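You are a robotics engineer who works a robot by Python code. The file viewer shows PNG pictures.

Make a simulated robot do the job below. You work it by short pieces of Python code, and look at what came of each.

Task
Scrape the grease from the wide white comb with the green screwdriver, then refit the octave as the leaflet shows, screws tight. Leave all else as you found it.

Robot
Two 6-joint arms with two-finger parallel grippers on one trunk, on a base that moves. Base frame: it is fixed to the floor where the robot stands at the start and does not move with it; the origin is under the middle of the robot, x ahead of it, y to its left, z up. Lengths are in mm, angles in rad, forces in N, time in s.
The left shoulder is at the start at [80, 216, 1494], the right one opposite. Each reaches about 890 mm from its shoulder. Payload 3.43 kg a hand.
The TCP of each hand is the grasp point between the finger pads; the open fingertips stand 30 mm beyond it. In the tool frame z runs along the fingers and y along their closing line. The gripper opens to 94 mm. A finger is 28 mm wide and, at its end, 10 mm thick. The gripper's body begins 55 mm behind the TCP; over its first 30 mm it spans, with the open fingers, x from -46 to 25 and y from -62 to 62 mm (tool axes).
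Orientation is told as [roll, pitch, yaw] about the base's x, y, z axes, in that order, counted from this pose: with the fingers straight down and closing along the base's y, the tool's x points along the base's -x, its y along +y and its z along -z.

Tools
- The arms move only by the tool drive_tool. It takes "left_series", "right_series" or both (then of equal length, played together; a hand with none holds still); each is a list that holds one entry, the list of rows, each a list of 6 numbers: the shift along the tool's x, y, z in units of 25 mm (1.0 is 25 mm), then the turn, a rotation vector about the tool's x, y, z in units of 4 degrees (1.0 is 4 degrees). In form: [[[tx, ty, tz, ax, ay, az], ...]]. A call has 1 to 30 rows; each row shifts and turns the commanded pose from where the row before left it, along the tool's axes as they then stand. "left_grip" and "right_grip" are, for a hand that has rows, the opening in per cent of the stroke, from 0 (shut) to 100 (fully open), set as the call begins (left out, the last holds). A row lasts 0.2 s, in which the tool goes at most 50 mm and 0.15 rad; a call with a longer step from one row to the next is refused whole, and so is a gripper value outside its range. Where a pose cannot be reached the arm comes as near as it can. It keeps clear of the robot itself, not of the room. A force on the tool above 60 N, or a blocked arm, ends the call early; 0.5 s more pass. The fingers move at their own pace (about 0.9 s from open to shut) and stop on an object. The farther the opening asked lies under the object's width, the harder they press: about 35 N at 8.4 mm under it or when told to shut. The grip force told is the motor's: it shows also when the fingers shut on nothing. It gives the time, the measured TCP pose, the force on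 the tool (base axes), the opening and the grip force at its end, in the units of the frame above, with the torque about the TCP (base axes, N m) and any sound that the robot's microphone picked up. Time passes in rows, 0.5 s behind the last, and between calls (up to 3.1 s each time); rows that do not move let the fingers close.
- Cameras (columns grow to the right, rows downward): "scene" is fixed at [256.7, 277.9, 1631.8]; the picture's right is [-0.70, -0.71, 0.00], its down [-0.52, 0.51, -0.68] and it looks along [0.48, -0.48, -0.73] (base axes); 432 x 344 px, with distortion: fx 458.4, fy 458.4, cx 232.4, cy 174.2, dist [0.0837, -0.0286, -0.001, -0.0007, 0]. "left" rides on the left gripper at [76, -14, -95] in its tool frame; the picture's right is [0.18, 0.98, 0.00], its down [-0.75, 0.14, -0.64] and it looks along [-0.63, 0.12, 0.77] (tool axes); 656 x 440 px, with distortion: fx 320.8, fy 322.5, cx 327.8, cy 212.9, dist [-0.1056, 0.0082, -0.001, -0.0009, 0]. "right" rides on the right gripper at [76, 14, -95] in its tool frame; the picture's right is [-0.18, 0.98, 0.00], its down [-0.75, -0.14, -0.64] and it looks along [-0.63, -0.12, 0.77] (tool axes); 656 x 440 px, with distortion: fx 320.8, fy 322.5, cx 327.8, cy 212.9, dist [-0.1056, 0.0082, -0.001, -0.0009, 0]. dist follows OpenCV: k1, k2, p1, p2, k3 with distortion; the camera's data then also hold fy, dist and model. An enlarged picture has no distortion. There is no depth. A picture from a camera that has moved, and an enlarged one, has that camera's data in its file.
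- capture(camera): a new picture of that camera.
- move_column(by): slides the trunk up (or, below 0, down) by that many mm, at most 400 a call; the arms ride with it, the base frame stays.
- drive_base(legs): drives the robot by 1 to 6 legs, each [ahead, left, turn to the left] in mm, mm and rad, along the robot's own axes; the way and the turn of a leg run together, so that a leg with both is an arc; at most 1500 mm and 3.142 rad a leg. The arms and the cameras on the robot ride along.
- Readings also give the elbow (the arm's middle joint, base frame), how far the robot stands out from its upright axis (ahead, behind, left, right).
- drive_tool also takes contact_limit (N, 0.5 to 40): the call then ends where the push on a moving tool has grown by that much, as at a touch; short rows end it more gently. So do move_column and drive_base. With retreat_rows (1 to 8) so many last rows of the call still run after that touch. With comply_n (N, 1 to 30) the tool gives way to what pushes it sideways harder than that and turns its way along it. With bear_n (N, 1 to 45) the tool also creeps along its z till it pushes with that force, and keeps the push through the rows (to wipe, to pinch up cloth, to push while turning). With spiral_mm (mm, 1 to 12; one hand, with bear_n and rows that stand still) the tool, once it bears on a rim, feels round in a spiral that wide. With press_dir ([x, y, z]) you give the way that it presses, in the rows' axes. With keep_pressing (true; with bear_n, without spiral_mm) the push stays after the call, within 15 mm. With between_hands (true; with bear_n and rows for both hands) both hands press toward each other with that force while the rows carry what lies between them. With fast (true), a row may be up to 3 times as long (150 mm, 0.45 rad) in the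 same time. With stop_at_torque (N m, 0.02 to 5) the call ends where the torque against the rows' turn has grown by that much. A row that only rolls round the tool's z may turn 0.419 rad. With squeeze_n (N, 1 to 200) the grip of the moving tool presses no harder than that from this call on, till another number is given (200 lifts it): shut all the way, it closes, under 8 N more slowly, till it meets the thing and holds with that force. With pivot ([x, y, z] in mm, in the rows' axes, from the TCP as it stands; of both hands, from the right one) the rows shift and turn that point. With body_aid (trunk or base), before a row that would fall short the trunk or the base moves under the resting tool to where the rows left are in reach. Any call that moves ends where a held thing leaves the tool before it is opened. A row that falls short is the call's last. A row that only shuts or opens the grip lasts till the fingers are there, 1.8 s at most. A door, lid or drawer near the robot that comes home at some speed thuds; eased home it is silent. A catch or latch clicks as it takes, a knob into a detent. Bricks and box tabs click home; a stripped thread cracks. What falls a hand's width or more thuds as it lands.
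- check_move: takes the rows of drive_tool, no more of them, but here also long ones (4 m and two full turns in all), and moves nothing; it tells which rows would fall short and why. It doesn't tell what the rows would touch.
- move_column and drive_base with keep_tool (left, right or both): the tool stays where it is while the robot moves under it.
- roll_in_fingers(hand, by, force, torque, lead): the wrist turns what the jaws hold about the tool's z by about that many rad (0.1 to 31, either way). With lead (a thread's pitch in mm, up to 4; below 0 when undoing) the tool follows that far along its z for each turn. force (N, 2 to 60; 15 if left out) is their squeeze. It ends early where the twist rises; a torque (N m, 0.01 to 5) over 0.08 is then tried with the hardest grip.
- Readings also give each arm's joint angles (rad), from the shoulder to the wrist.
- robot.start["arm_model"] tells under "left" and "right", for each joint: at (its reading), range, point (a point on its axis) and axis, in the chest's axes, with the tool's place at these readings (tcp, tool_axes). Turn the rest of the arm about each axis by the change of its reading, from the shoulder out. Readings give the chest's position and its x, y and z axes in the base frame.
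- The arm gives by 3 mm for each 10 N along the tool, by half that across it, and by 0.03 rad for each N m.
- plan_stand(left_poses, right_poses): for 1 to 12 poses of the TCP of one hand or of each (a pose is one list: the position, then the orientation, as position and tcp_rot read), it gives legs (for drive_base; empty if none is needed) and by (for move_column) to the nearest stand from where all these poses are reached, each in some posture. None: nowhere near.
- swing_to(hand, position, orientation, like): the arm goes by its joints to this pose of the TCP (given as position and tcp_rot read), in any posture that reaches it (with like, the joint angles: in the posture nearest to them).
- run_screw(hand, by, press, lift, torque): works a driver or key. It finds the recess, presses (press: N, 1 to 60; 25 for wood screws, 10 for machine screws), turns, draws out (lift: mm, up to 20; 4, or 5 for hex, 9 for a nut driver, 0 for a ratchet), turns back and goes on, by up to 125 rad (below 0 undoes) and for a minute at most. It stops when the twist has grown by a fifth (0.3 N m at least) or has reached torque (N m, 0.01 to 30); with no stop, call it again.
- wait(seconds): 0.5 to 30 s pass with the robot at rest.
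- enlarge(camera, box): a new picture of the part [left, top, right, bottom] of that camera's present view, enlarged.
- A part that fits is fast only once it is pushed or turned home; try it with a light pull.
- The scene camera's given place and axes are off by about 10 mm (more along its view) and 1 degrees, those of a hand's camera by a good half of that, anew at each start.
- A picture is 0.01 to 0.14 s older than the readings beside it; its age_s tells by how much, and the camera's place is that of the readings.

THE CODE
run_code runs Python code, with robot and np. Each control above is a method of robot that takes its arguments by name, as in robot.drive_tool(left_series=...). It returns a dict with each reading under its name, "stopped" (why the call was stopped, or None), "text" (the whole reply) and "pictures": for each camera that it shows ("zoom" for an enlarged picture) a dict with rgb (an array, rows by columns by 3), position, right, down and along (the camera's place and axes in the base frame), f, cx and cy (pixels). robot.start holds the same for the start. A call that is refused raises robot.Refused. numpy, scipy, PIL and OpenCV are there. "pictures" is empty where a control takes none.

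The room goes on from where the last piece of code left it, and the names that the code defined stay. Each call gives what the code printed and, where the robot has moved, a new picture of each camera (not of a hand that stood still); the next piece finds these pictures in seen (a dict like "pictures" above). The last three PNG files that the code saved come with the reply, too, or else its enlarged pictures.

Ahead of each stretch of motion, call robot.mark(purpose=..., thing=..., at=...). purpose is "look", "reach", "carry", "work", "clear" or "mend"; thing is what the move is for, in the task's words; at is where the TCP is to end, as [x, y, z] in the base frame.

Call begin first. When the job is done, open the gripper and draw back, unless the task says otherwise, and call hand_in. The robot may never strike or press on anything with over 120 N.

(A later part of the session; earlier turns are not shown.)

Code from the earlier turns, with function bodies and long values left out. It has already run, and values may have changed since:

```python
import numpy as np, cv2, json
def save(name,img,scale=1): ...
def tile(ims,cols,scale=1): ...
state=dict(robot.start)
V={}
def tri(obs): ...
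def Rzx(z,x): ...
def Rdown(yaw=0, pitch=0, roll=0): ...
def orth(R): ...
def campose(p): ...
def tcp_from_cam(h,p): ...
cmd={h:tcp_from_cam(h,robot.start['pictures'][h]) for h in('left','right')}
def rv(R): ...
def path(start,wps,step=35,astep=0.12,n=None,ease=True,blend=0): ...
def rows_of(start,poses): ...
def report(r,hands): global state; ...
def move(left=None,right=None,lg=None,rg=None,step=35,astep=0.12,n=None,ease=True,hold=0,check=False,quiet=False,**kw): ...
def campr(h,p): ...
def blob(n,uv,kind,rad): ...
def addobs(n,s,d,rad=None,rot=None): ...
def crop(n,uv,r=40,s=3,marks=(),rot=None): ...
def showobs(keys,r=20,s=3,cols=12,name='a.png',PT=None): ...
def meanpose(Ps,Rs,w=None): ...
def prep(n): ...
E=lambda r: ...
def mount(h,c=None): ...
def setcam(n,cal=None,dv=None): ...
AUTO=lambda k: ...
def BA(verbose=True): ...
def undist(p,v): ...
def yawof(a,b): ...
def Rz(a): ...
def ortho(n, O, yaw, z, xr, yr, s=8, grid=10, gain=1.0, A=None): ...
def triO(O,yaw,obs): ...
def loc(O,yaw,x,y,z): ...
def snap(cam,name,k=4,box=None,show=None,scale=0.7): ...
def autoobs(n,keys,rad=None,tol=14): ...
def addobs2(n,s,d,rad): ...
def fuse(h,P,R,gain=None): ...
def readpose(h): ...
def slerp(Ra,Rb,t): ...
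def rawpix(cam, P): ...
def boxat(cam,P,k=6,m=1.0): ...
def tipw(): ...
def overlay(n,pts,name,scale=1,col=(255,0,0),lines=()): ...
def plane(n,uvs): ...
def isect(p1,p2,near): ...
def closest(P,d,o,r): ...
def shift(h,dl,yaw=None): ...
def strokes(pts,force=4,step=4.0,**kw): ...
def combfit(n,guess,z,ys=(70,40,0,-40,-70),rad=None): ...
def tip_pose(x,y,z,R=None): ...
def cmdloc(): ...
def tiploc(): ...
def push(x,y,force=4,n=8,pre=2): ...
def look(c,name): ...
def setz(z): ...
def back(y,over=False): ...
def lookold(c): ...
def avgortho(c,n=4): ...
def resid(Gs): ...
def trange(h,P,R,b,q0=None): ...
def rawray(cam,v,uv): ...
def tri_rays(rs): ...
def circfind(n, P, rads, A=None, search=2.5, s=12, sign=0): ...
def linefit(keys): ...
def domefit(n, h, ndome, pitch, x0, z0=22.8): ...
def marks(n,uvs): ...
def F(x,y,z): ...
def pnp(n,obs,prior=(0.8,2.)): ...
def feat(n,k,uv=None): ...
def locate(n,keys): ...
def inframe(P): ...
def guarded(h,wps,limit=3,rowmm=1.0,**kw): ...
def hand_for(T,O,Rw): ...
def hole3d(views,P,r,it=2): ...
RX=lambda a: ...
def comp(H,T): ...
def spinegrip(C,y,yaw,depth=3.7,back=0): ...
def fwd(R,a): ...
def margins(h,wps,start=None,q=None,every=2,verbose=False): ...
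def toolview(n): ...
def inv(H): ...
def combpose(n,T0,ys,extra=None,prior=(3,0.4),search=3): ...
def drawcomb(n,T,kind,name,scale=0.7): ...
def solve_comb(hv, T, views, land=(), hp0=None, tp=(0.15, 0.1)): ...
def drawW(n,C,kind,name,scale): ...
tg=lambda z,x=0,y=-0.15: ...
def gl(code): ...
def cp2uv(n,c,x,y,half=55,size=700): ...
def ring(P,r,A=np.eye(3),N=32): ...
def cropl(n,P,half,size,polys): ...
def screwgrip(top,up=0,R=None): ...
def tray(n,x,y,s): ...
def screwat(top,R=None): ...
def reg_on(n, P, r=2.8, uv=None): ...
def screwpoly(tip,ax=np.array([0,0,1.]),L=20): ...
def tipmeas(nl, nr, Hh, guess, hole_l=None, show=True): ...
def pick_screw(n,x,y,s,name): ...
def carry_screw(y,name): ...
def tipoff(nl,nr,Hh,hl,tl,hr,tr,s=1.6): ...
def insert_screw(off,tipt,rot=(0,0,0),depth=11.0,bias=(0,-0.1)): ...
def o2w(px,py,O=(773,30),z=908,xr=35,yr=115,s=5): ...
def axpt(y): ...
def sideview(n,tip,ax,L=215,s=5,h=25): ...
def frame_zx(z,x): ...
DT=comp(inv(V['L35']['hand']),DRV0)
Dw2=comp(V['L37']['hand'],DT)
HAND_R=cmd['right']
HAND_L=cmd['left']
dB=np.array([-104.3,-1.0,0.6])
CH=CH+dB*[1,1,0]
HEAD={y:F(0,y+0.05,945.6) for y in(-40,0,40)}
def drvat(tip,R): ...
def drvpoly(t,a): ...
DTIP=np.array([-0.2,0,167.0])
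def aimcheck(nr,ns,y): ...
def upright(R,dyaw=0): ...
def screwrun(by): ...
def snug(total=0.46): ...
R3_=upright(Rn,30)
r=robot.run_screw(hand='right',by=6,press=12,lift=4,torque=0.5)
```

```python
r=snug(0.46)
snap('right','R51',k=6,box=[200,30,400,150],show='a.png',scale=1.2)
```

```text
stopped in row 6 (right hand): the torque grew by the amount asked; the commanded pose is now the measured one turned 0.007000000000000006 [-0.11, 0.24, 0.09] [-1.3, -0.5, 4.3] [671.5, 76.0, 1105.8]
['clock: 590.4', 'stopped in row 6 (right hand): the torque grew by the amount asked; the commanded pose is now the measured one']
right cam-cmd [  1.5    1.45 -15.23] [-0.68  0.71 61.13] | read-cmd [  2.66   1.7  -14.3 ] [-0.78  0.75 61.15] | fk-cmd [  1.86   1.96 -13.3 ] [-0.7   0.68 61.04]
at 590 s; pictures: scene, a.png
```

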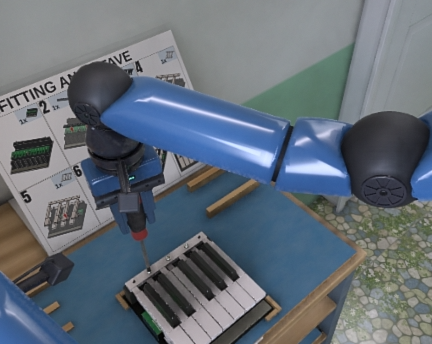

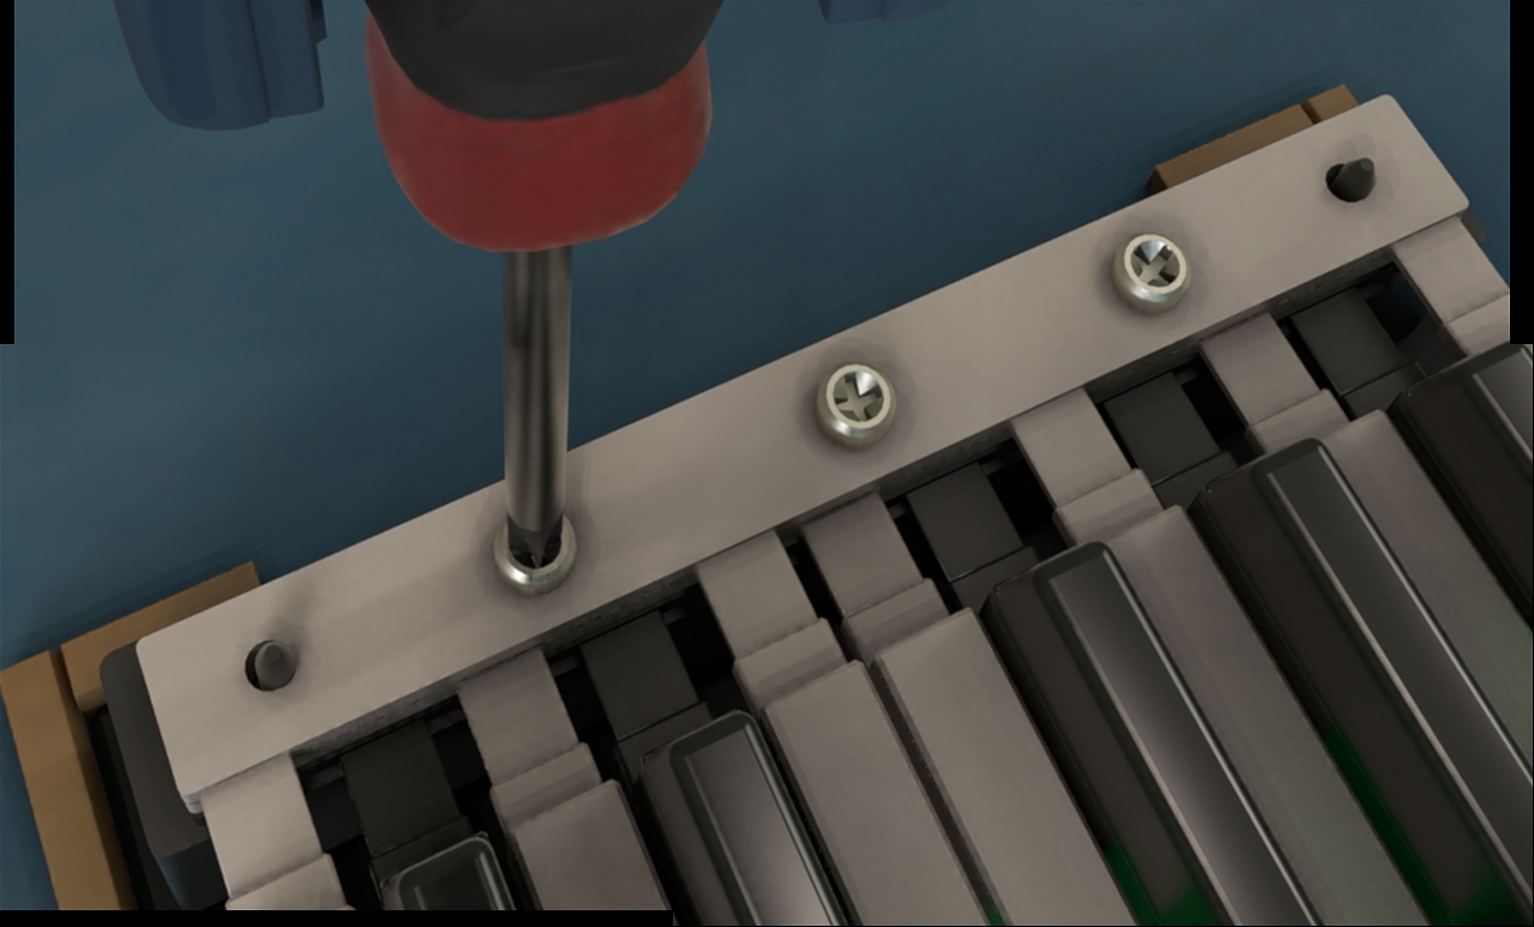

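```python
ims=[]
for n in('R51','S37'):
    for y in(40,0,-40):
        ims.append(ortho(n,F(0,y,0),0,941.5,(-7,7),(-7,7),s=28,grid=0,gain=1.2))
save('a.png',tile(ims,3))
for n in('R45',):
    save('b.png',tile([ortho(n,F(0,y,0),0,944.5,(-7,7),(-7,7),s=28,grid=0,gain=1.2) for y in(0,-40)],2))
for y in(0,-40):
    obs=[(n,circfind(n,F(0,y,942.5),[2.9,3.55],search=2)[0]) for n in('R51','S37')]
    print(y,inframe(tri(obs)[0]))
```

```text
0 [  1.04  -0.15 940.93]
-40 [  0.92 -40.16 940.97]
at 590 s; pictures: a.png, b.png
```

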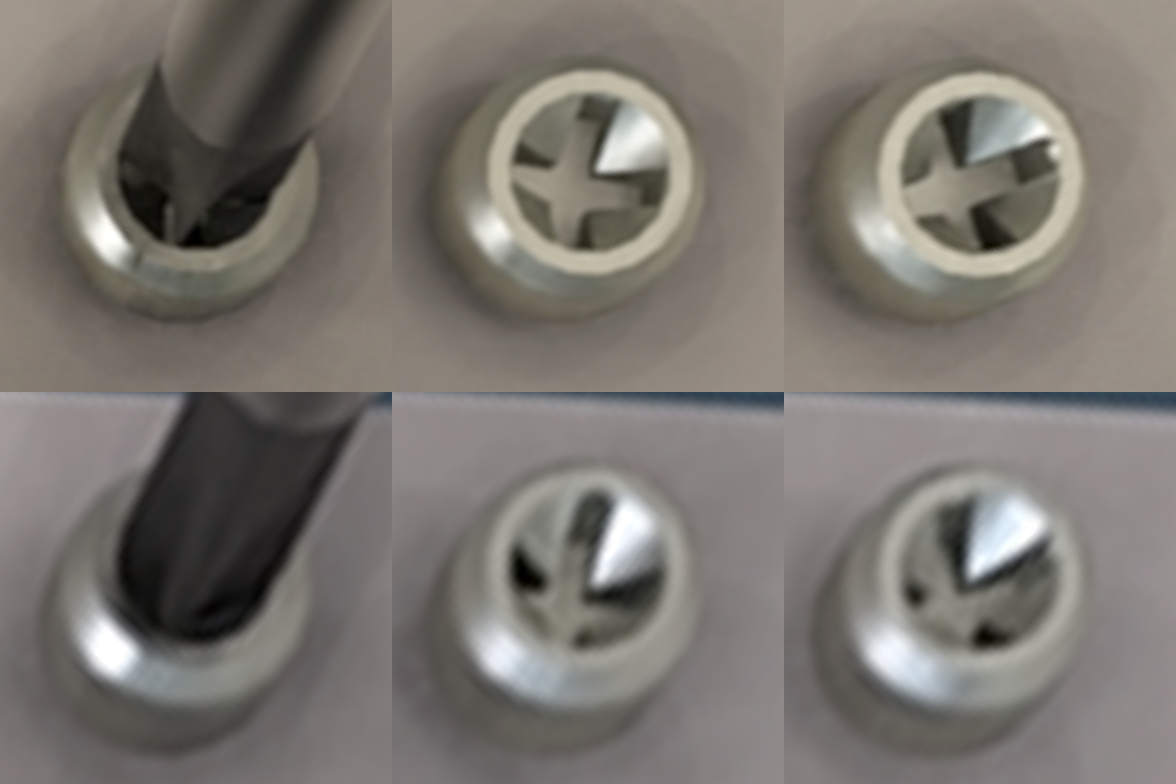

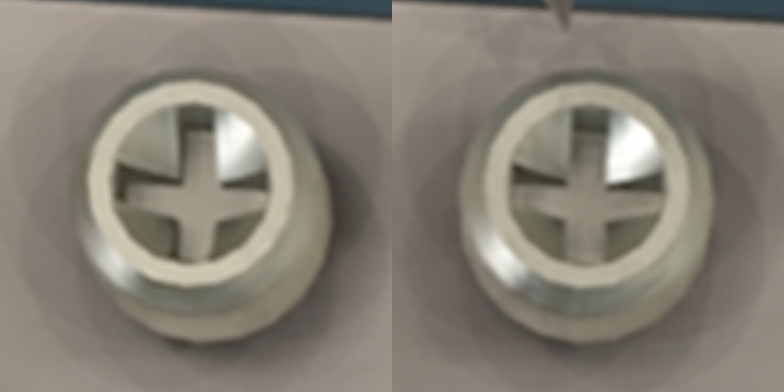

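```python
hp=meanpose([V['R51']['hand'][0],readpose('right')[0]],[V['R51']['hand'][1],readpose('right')[1]],[2,1])
print(inframe(hp[0]+hp[1]@DTIP))
cmd['right']=hp; Rn=hp[1]; tipn=hp[0]+Rn@DTIP
HR2=(HAND_R[0]+dB+[-1.0,0,0.5],HAND_R[1]); HL2=(HAND_L[0]+dB,HAND_L[1])
tipE=HR2[0]+HR2[1]@DTIP; print(tipE)
wr=[drvat(tipn+[0,0,16],Rn),drvat([660,85,985],fwd(slerp(Rn,HR2[1],0.2),3)),drvat([640,110,1012],fwd(slerp(Rn,HR2[1],0.55),3)),HR2]
margins('right',wr)
ppr=path(cmd['right'],wr,step=16,astep=0.1)
wl=[(np.array([595,120,1096.]),HL2[1]),(HL2[0]-HL2[1][:,2]*40,HL2[1])]
margins('left',wl)
ppl=path(cmd['left'],wl,step=28)
print(len(ppr),len(ppl))
N=min(30,len(ppr)+5); A_=ppr+[ppr[-1]]*(N-len(ppr)); B_=[cmd['left']]*(N-len(ppl))+ppl
for (p,R_),(pl_,_) in zip(A_,B_): print(p.round(),(p+R_@DTIP).round(),pl_.round())
print(robot.check_move(left_series=[rows_of(cmd['left'],B_)],right_series=[rows_of(cmd['right'],A_)])['text'])
```

```text
[  1.77  39.08 938.51]
[ 609.44  128.14 1036.82]
right err 0.0 min [-0.46  0.25  0.    0.96  0.04 -1.84 -0.4 ] max [ 0.06  0.83  0.    1.65  1.6  -1.42  0.75]
left err 0.0 min [-0.43  0.36  0.    1.6  -0.04 -1.98  1.27] max [ 0.17  0.46  0.    1.73  0.03 -1.95  1.84]
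20 13
[ 671.   76. 1111.] [671.  73. 944.] [ 596.  304. 1086.]
[ 671.   75. 1122.] [670.  73. 955.] [ 596.  304. 1086.]
[ 662.   65. 1128.] [668.  77. 961.] [ 596.  304. 1086.]
[ 653.   54. 1134.] [665.  80. 969.] [ 596.  304. 1086.]
[ 644.   43. 1140.] [662.  83. 979.] [ 596.  304. 1086.]
[ 637.   33. 1142.] [659.  87. 985.] [ 596.  304. 1086.]
[ 632.   25. 1138.] [657.  93. 987.] [ 596.  304. 1086.]
[ 627.   16. 1134.] [654.  98. 991.] [ 596.  304. 1086.]
[ 621.    8. 1130.] [650. 103. 995.] [ 596.  304. 1086.]
[ 616.   -1. 1126.] [ 647.  106. 1001.] [ 596.  304. 1086.]
[ 611.   -9. 1122.] [ 643.  109. 1008.] [ 596.  304. 1086.]
[ 606.  -15. 1114.] [ 639.  113. 1012.] [ 596.  304. 1086.]
[ 603.  -18. 1103.] [ 636.  119. 1014.] [ 596.  295. 1086.]
[ 601.  -21. 1092.] [ 632.  124. 1017.] [ 596.  275. 1087.]
[ 598.  -24. 1081.] [ 629.  128. 1020.] [ 595.  249. 1089.]
[ 595.  -28. 1070.] [ 624.  130. 1023.] [ 595.  223. 1090.]
[ 592.  -31. 1059.] [ 620.  131. 1028.] [ 595.  197. 1092.]
[ 589.  -34. 1048.] [ 615.  130. 1032.] [ 595.  171. 1093.]
[ 587.  -36. 1040.] [ 611.  129. 1035.] [ 595.  144. 1095.]
[ 586.  -37. 1036.] [ 609.  128. 1037.] [ 595.  118. 1096.]
[ 586.  -37. 1036.] [ 609.  128. 1037.] [ 593.   92. 1096.]
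[ 586.  -37. 1036.] [ 609.  128. 1037.] [ 591.   66. 1097.]
[ 586.  -37. 1036.] [ 609.  128. 1037.] [ 588.   40. 1097.]
[ 586.  -37. 1036.] [ 609.  128. 1037.] [ 587.   20. 1098.]
[ 586.  -37. 1036.] [ 609.  128. 1037.] [ 586.   11. 1098.]
every row is in reach
at 590 s; pictures: scene
```

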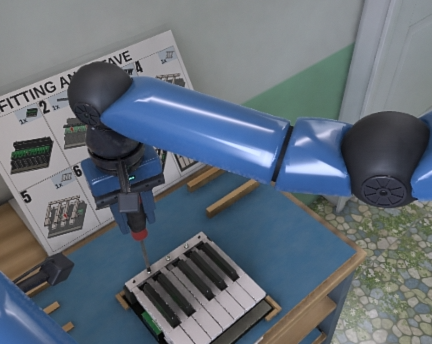

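```python
robot.mark(purpose="carry",thing="red screwdriver",at=[float(v) for v in HR2[0]])
r=robot.drive_tool(left_series=[rows_of(cmd['left'],B_)],right_series=[rows_of(cmd['right'],A_)])
print(r['stopped'])
cmd['left']=B_[-1]; cmd['right']=A_[-1]; report(r,['left','right'])
snap('left','L40',k=4,box=[150,0,500,280],show='a.png',scale=0.6)
snap('right','R52',k=4,box=[0,0,440,290],show='b.png',scale=0.8)
hR=meanpose([V['R52']['hand'][0],cmd['right'][0]],[V['R52']['hand'][1],cmd['right'][1]],[1,0.001])
save('c.png',sideview('L40',hR[0]+hR[1]@DTIP,hR[1][:,2]))
```

```text
None
  > left joints allow a turn about the tool's z of: [4.712, -1.047]
  > right joints allow a turn about the tool's z of: [3.316, -2.443]
left t=595.9 pos [ 588.3   10.8 1097. ] d_cmd [ 2.2  -0.29 -0.66] drot [0.14 0.08 0.08] F [0.0, -0.5, 0.1] M [-0.02, -0.03, -0.01] gap 39.8 grip 0.0 q [-0.426, 0.463, 0.0, 1.59, -0.045, -1.943, 1.838] chest z 1494.0
right t=595.9 pos [ 585.4  -35.8 1034.4] d_cmd [-0.21  1.35 -1.23] drot [ 0.2  -0.63 -0.27] F [-0.2, 0.3, -1.2] M [-0.02, 0.01, -0.01] gap 29.6 grip 35.0 q [0.054, 0.321, 0.0, 0.948, 1.611, -1.485, -0.417] chest z 1494.0
left cam-cmd [ 2.9  -0.2  -1.66] [0.22 0.02 0.12] | read-cmd [ 2.2  -0.29 -0.66] [0.14 0.08 0.08] | fk-cmd [ 1.84 -0.63 -0.13] [0.15 0.   0.04]
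right cam-cmd [1.1  0.58 0.21] [ 0.13 -0.54 -0.29] | read-cmd [-0.21  1.35 -1.23] [ 0.2  -0.63 -0.27] | fk-cmd [ 0.17  0.7  -0.74] [ 0.24 -0.57 -0.34]
L40 view dir [-0.02 -0.01  1.  ]
at 596 s; pictures: scene, right, left, a.png, b.png, c.png
```

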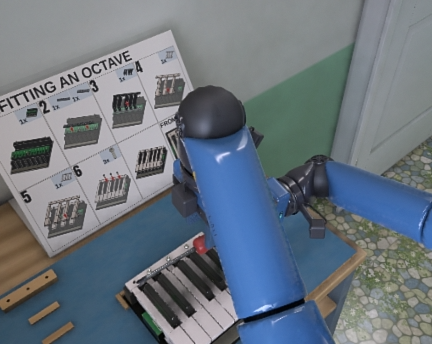

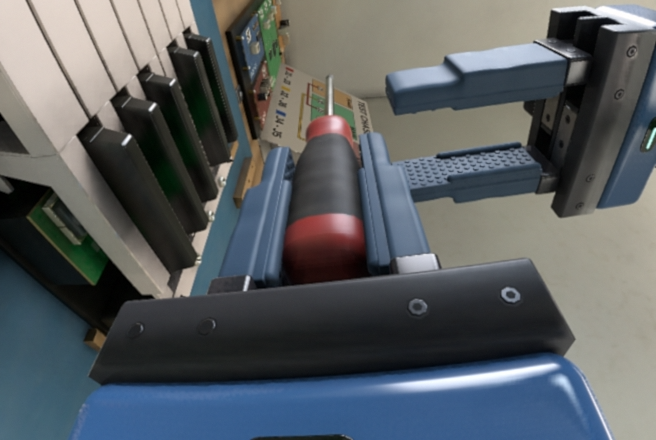

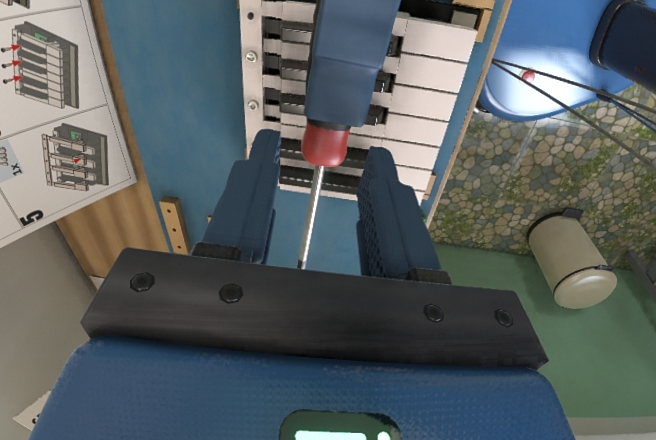

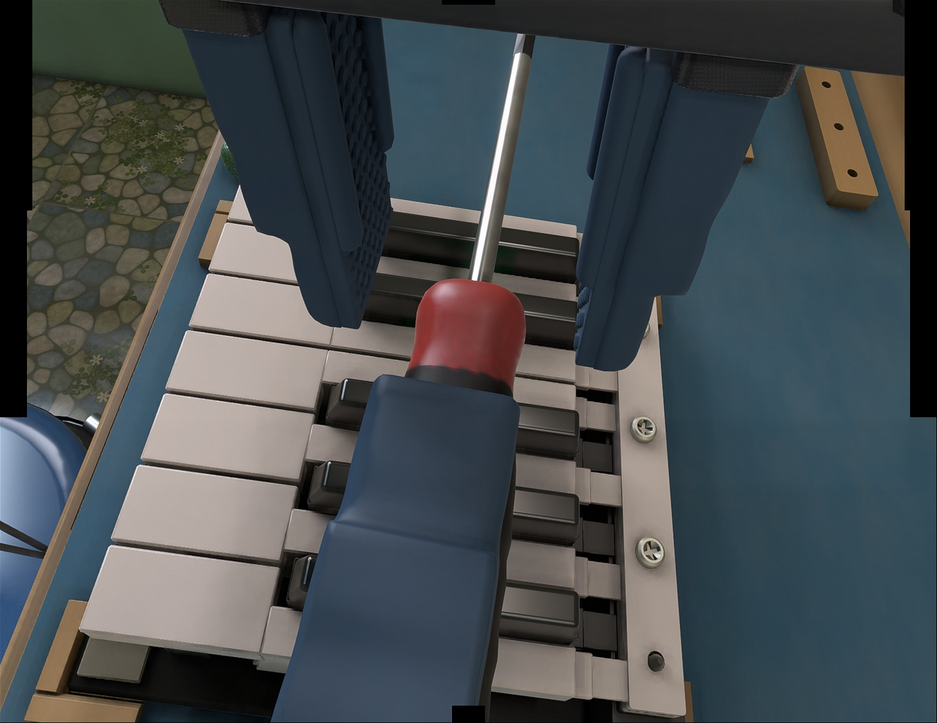

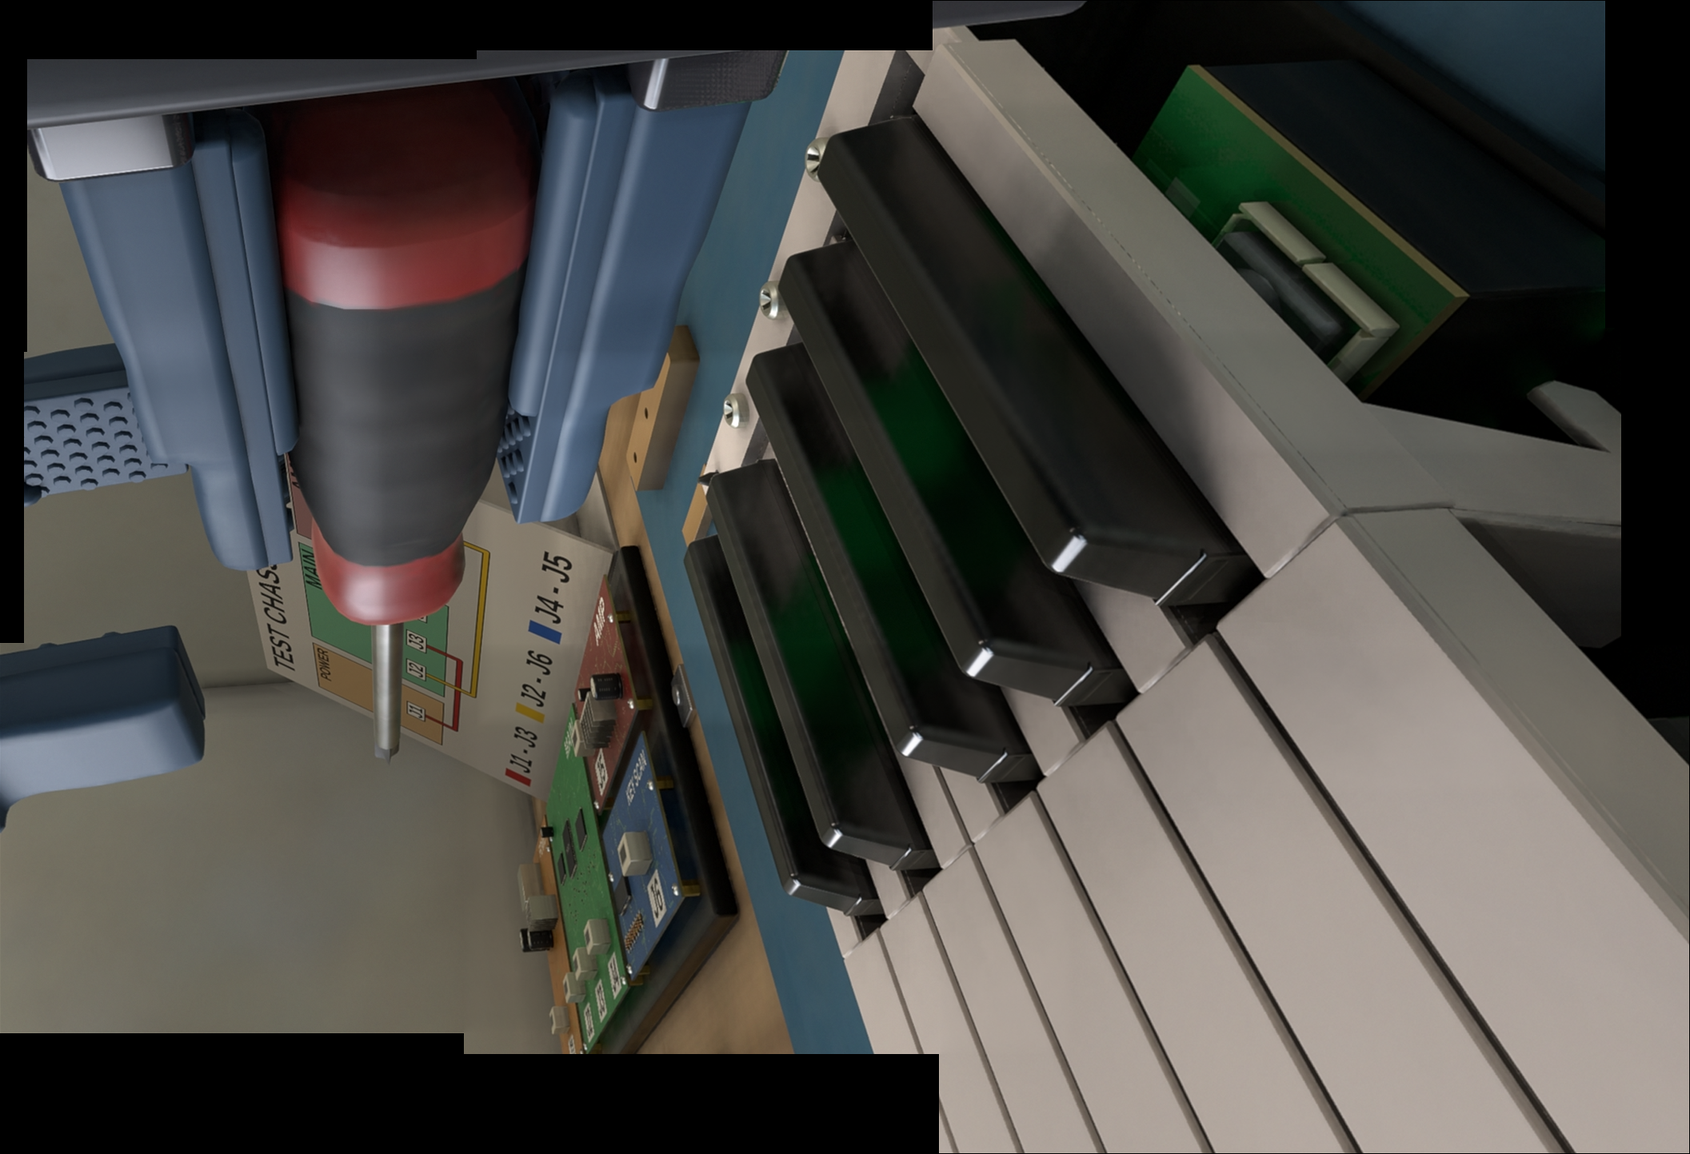

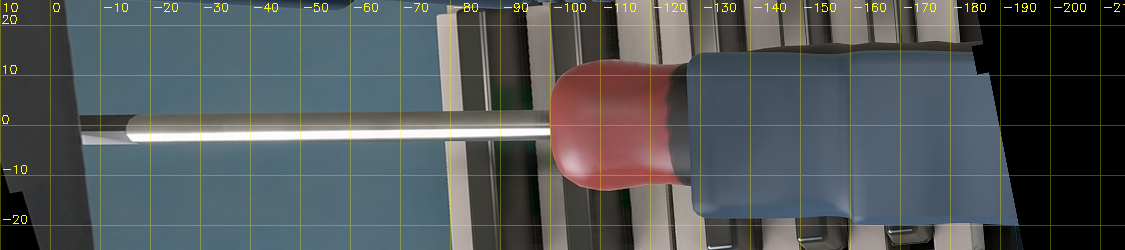

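```python
Rrel=comp(inv(V['R42']['hand']),Dw2)[1]
fuse('left',*V['L40']['hand'],1.0); fuse('right',*hR,1.0)
Dw3=(hR[0]+hR[1]@DTIP,hR[1]@Rrel)
GL3=comp(Dw3,inv(DT)); print(GL3[0]-cmd['left'][0],np.degrees(rv(GL3[1]@cmd['left'][1].T)))
robot.mark(purpose="reach",thing="red screwdriver",at=[float(v) for v in GL3[0]])
r=guarded('left',[(GL3[0]-GL3[1][:,2]*28,GL3[1]),GL3],limit=4,rowmm=4.5)
print(r['stopped'])
snap('left','L41',k=4,box=[150,0,500,280],show='a.png',scale=0.6)
snap('right','R53',k=4,box=[200,0,480,280],show='b.png',scale=0.6)
```

```text
[  1.83   0.59 -37.49] [-0.07 -0.65 -0.49]
  > left joints allow a turn about the tool's z of: [4.712, -1.047]
left t=598.1 pos [ 590.5   12.1 1058.2] d_cmd [ 0.02  0.67 -0.81] drot [ 0.04 -0.02 -0.05] F [-0.2, 0.3, 0.6] M [-0.01, 0.01, 0.0] gap 39.8 grip 0.1 q [-0.424, 0.428, 0.0, 1.52, -0.045, -1.826, 1.833] chest z 1494.0
None
left cam-cmd [ 0.73 -0.65 -0.72] [-0.04 -0.01  0.08] | read-cmd [ 0.02  0.67 -0.81] [ 0.04 -0.02 -0.05] | fk-cmd [-0.13 -0.52  0.26] [-0.1  -0.08 -0.02]
right cam-cmd [ 0.75 -0.38  0.71] [-0.04  0.05 -0.01] | read-cmd [-0.55  0.38 -0.72] [0.06 0.07 0.01] | fk-cmd [-0.18 -0.27 -0.23] [ 0.08  0.01 -0.06]
at 598 s; pictures: scene, left, a.png, b.png
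```

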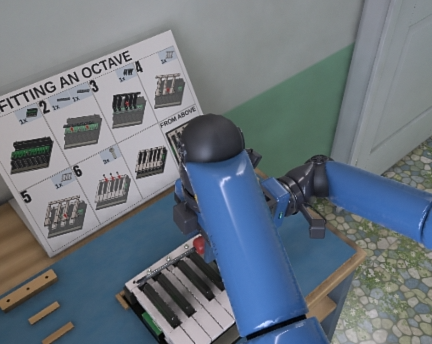

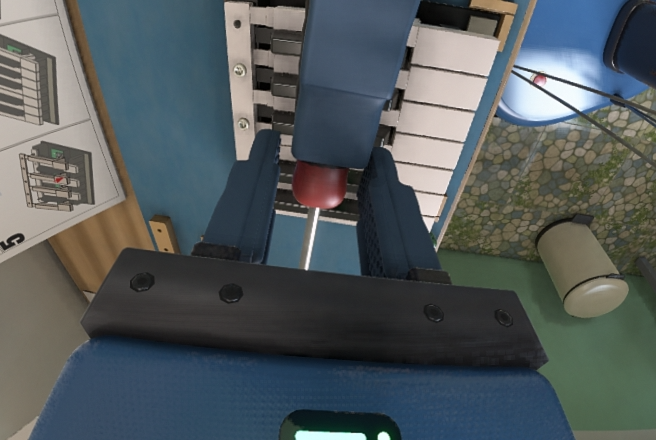

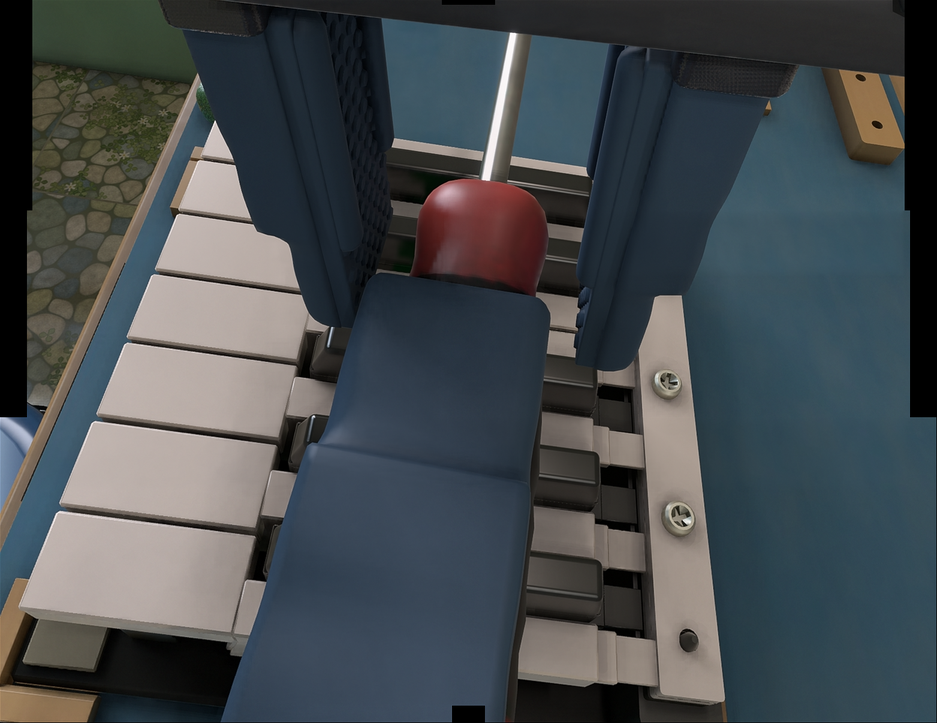

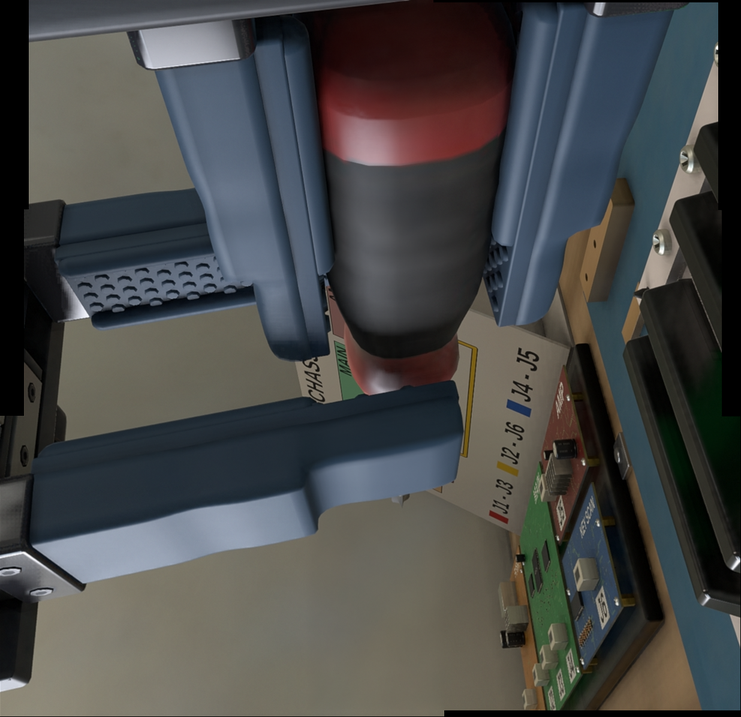

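```python
r=move(left=[cmd['left']],n=1,lg=0,quiet=True,squeeze_n=200); print(r['left_finger_gap'],r['left_grasp_force'],r['left_wrist_force'],r['right_wrist_force'])
if 23<r['left_finger_gap']<28.5 and r['left_grasp_force']>30:
    Pr,Rr=cmd['right']; RP=(np.array([520,-195,1070.]),Rz(-8)@Rr)
    wr=[(Pr-Rr[:,2]*92,Rr),RP]; margins('right',wr)
    robot.mark(purpose="clear",thing="red screwdriver",at=[float(v) for v in RP[0]])
    r=move(right=[cmd['right']],n=1,rg=52,quiet=True); print(r['right_finger_gap'],r['left_finger_gap'])
    r=move(right=wr,step=24); report(r,['left'])
    snap('left','L42',k=4,box=[150,0,500,280],show='a.png',scale=0.6)
    snap('right','R54',k=4,box=[0,0,440,290],show='b.png',scale=0.8)
    Dw4=comp(V['L42']['hand'],DT)
    save('c.png',np.vstack([sideview(n,Dw4[0],Dw4[1][:,2]) for n in('L42','R54')]))
```

```text
26.0 34.8 [0.5, -0.2, 0.7] [-0.6, -0.6, -0.3]
right err 0.0 min [ 0.13  0.11  0.    0.94  1.55 -1.75 -0.42] max [ 0.47  0.32  0.    1.35  1.59 -1.56 -0.22]
48.7 25.9
  > right joints allow a turn about the tool's z of: [3.142, -2.793]
right t=602.4 pos [ 520.1 -195.8 1067.7] d_cmd [ 0.1 -0.8 -2.3] drot [-0.21  0.14 -0.16] F [-0.1, 0.7, 0.4] M [0.05, -0.03, -0.01] gap 48.7 grip 0.0 q [0.471, 0.108, 0.0, 1.356, 1.559, -1.752, -0.218] chest z 1493.7
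  > right joints allow a turn about the tool's z of: [3.142, -2.793]
left t=602.4 pos [ 590.2   12.2 1057.5] d_cmd [-0.28  0.77 -1.51] drot [-0.03 -0.13  0.  ] F [0.4, -0.4, -0.4] M [0.02, 0.0, 0.0] gap 25.9 grip 35.5 q [-0.422, 0.426, 0.0, 1.522, -0.045, -1.826, 1.831] chest z 1493.7
left cam-cmd [-0.65  0.26 -0.9 ] [-0.02  0.04 -0.07] | read-cmd [-0.28  0.77 -1.51] [-0.03 -0.13  0.  ] | fk-cmd [-0.09  0.39 -0.4 ] [-0.08 -0.08 -0.02]
right cam-cmd [-1.11 -0.9  -1.63] [-0.13  0.08 -0.22] | read-cmd [ 0.1 -0.8 -2.3] [-0.21  0.14 -0.16] | fk-cmd [-1.11 -0.09 -1.45] [-0.16  0.2  -0.18]
L42 view dir [-0.03 -0.    1.  ]
R54 view dir [-0.95  0.14  0.29]
at 602 s; pictures: scene, right, left, a.png, b.png, c.png
```

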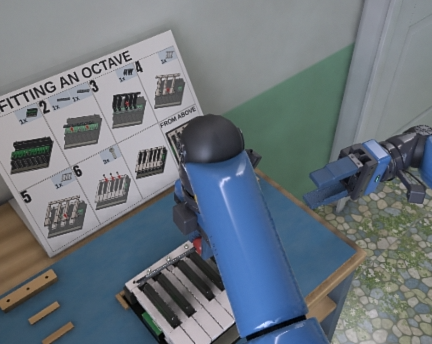

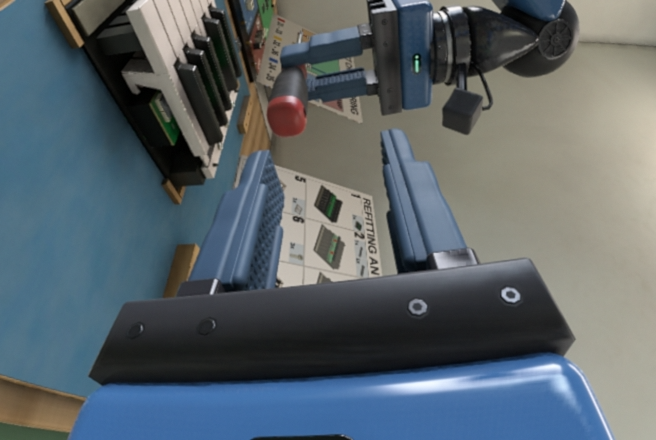

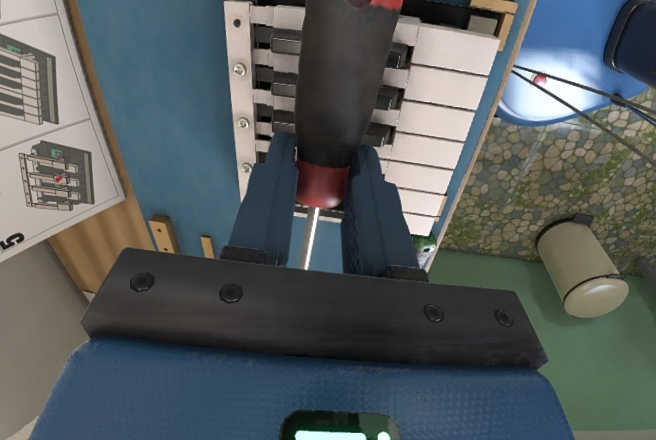

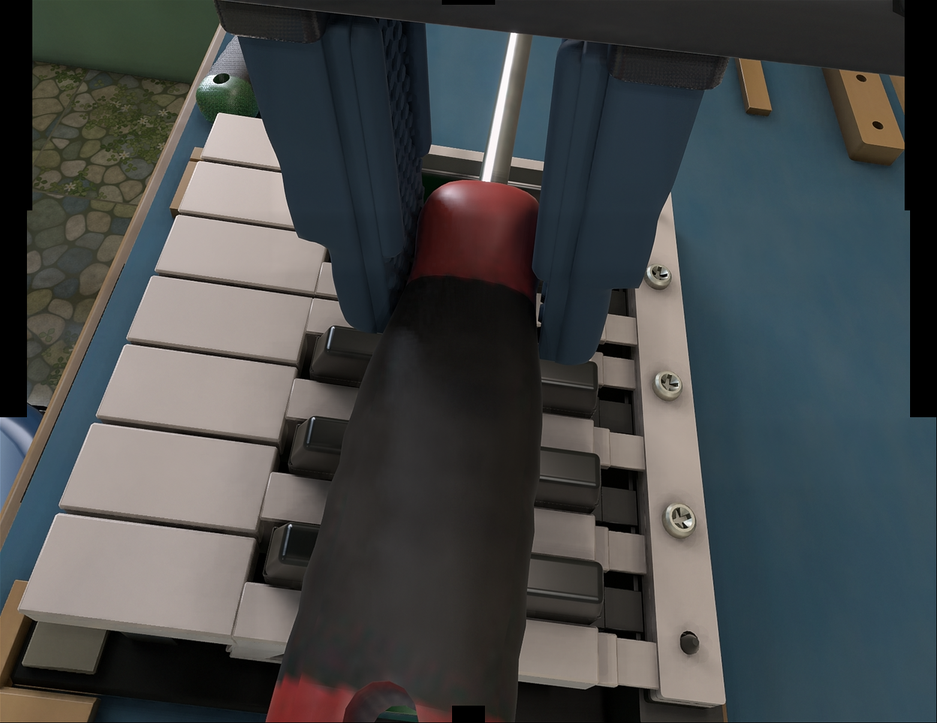

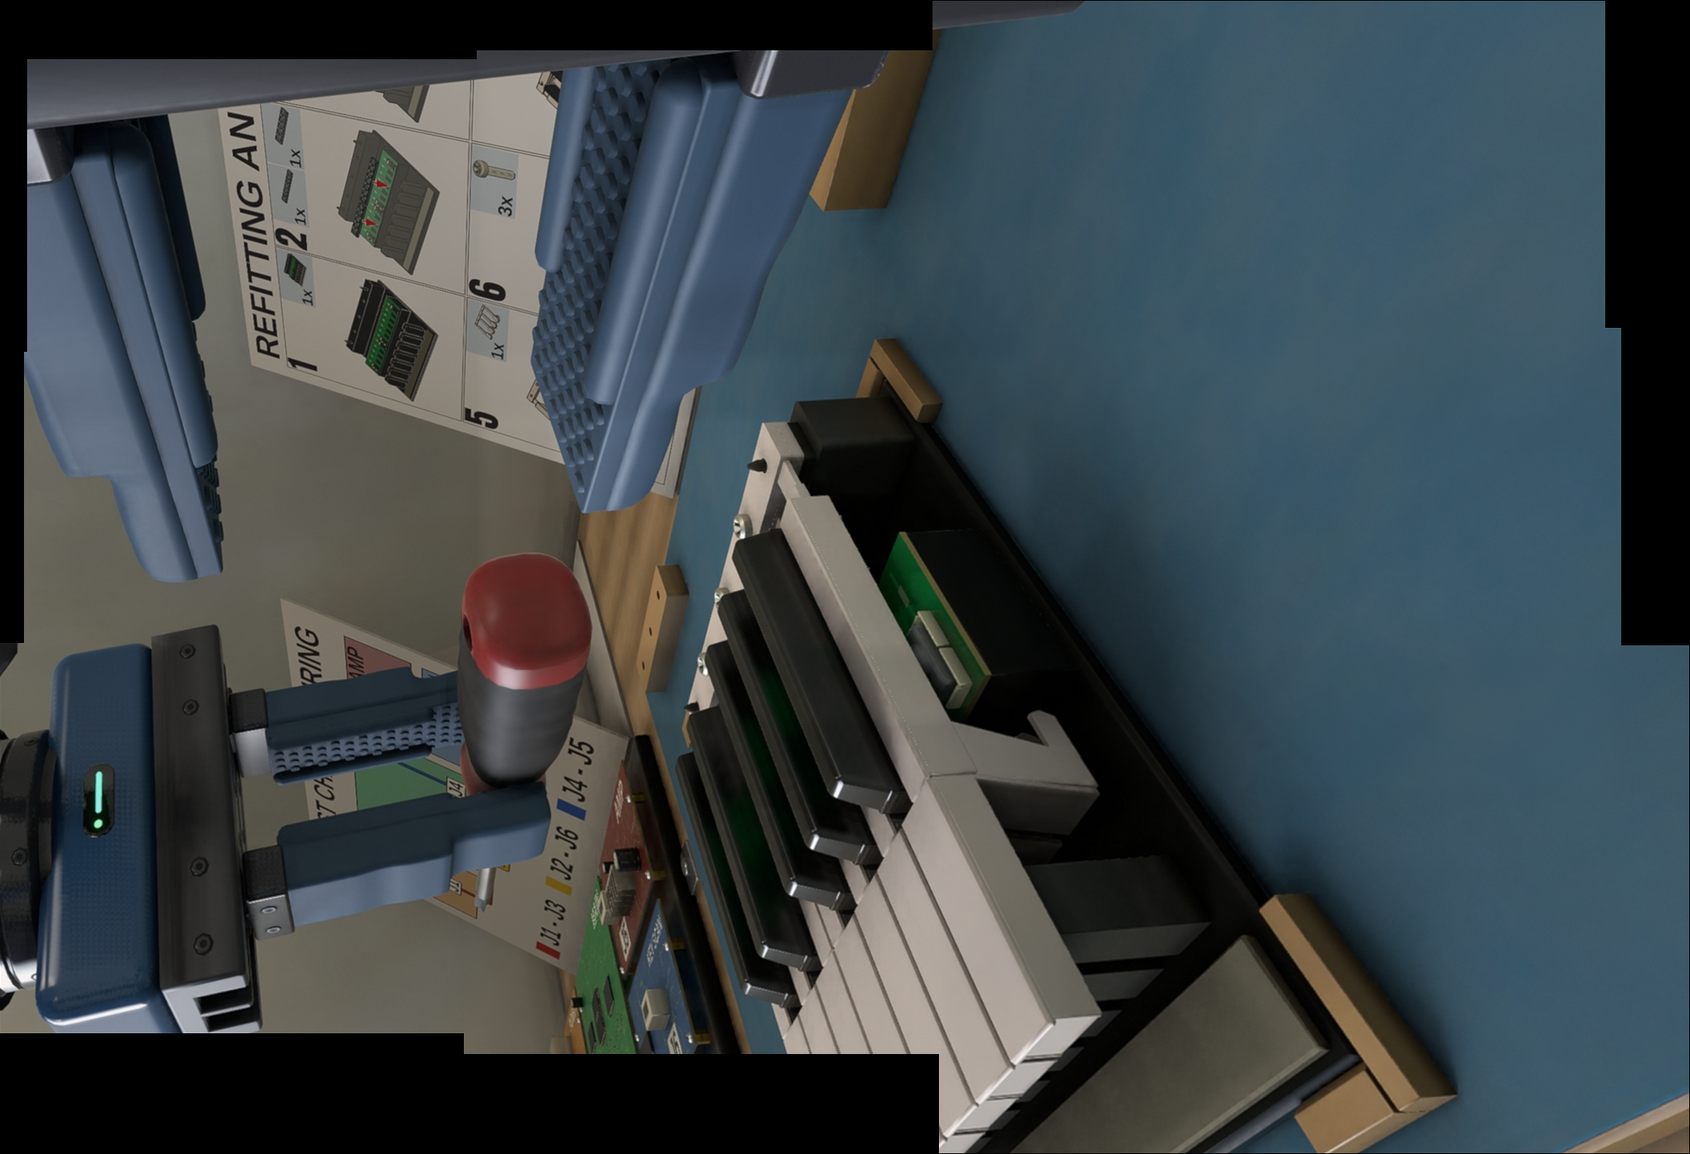

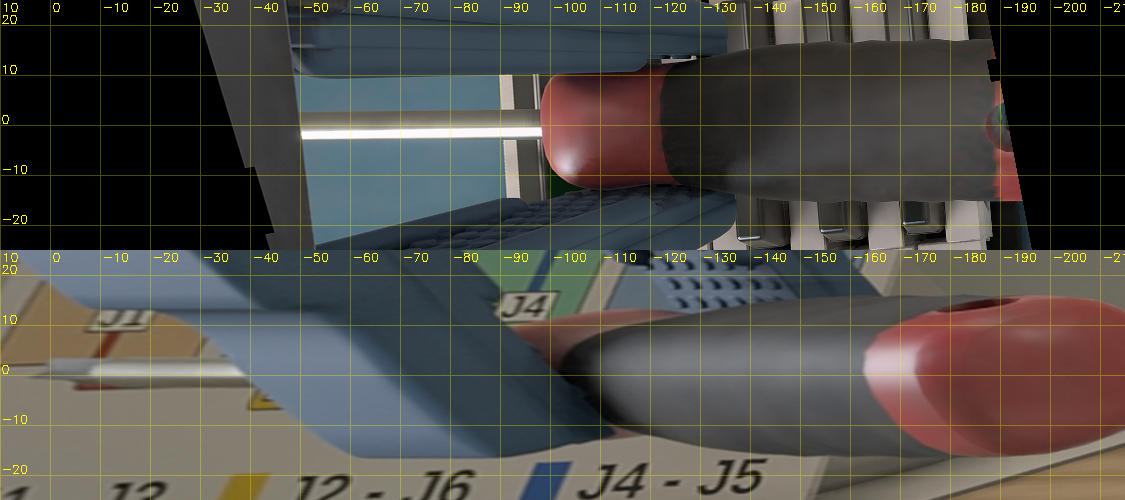

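```python
xy0=np.array(state['robot x, y, heading'])
fuse('left',*V['L42']['hand'],0.7)
robot.mark(purpose="carry",thing="red screwdriver",at=[float(v) for v in V['L35']['hand'][0]])
r=robot.drive_base(legs=[[102,0,0]])
print(r['stopped']); state.update({k:v for k,v in r.items() if k!='pictures'})
xy1=np.array(state['robot x, y, heading']); print(xy0,xy1,state['chest position'],state['chest axes'])
dB2=np.r_[xy1[:2]-xy0[:2],0]
for h in('left','right'):
    cmd[h]=(cmd[h][0]+dB2,cmd[h][1]); print(h,readpose(h)[0]-cmd[h][0],np.degrees(rv(readpose(h)[1]@cmd[h][1].T)))
CH=CH+dB2
GE=V['L35']['hand']; print(GE[0])
wl=[(GE[0]+[-22,-2,95],slerp(cmd['left'][1],GE[1],0.6)),(GE[0]+[0,0,40],GE[1]),(GE[0]+[0,0,14],GE[1])]
margins('left',wl+[GE])
```

```text
None
[34.3  0.8  0. ] [138.1  -5.1  -0. ] [134.4, 0.1, 1494.0] [[1.0, 0.0, 0.0017], [0.0, 1.0, 0.0001], [-0.0017, -0.0001, 1.0]]
left [-3.75  4.81  0.93] [-0.02 -0.15  0.03]
right [-4.   5.5 -0.2] [-0.19  0.02 -0.09]
[764.74  18.7  926.7 ]
left err 0.0 min [-0.42  0.46  0.    0.68 -0.04 -1.78  1.83] max [-0.34  0.68  0.    1.45  0.02 -1.22  1.84]
at 604 s; pictures: scene, right, left
```

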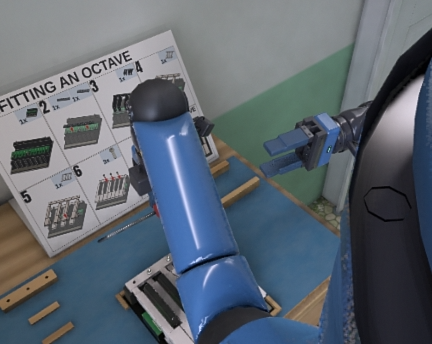

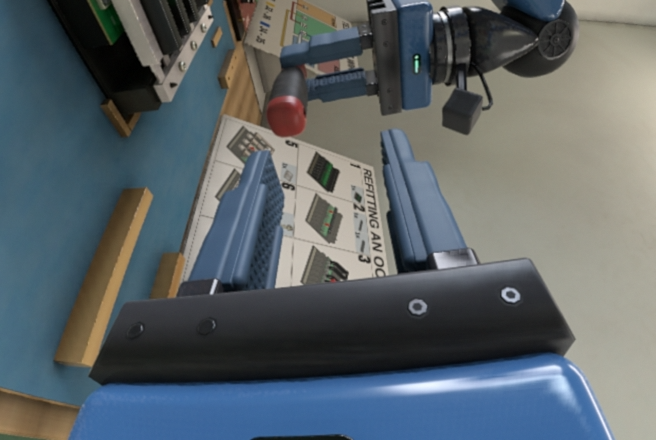

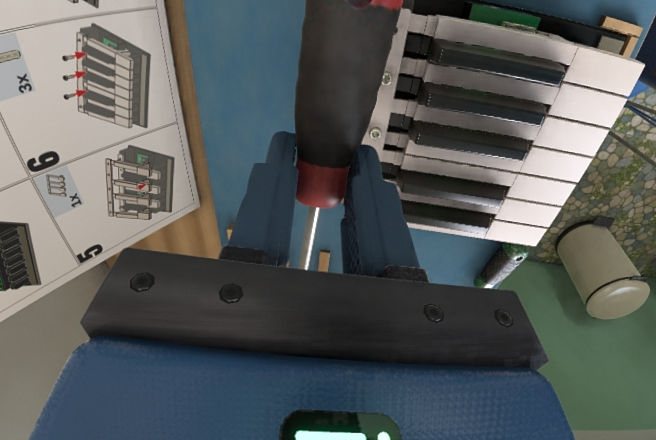

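```python
for h in('left','right'): fuse(h,*readpose(h),0.9)
CH=np.array([135.2,0.4,1493.3])
r=move(left=wl,step=22)
fuse('left',*readpose('left'),0.6)
r=guarded('left',[(GE[0]+[0,0,-1.5],GE[1])],limit=2.5,rowmm=1.6)
print(r['stopped'],cmd['left'][0]-GE[0])
snap('left','L43',k=4,box=[150,0,500,280],show='a.png',scale=0.6)
snap('right','R55',k=5,box=[130,20,330,220],show='b.png',scale=0.9)
```

```text
> left joints allow a turn about the tool's z of: [4.712, -1.047]
left t=606.4 pos [766.6  21.4 939.8] d_cmd [ 1.86  2.7  -0.9 ] drot [0.09 0.01 0.06] F [-0.9, 0.9, -1.2] M [0.02, 0.02, 0.0] gap 25.9 grip 35.1 q [-0.333, 0.641, 0.0, 0.787, 0.021, -1.295, 1.834] chest z 1493.1
STOPPED: stopped in row 10 (left hand): the force on the tool changed by as much as was asked; the commanded pose now lies on the row's line, as far along as the tool got
  > left joints allow a turn about the tool's z of: [4.712, -1.047]
  > stopped in row 10 (left hand): the force on the tool changed by as much as was asked; the commanded pose now lies on the row's line, as far along as the tool got
left t=608.9 pos [765.6  18.5 928.7] d_cmd [ 0.6  -0.58  0.01] drot [0.08 0.01 0.05] F [-0.6, 0.8, -0.6] M [0.0, 0.03, 0.0] gap 25.9 grip 35.5 q [-0.339, 0.66, 0.0, 0.714, 0.021, -1.241, 1.836] chest z 1493.3
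stopped in row 10 (left hand): the force on the tool changed by as much as was asked; the commanded pose now lies on the row's line, as far along as the tool got [0.26 0.38 1.99]
left cam-cmd [ 0.07 -0.77 -1.05] [-0.04 -0.06 -0.02] | read-cmd [ 0.6  -0.58  0.01] [0.08 0.01 0.05] | fk-cmd [ 1.58 -0.83 -0.12] [-0.02 -0.07 -0.17]
right cam-cmd [ 2.33 -0.62 -2.31] [ 0.02  0.03 -0.  ] | read-cmd [ 2.5  -0.35 -0.12] [ 0.01  0.11 -0.01] | fk-cmd [ 2.25  1.04 -1.28] [0.03 0.04 0.01]
at 609 s; pictures: scene, left, a.png, b.png
```

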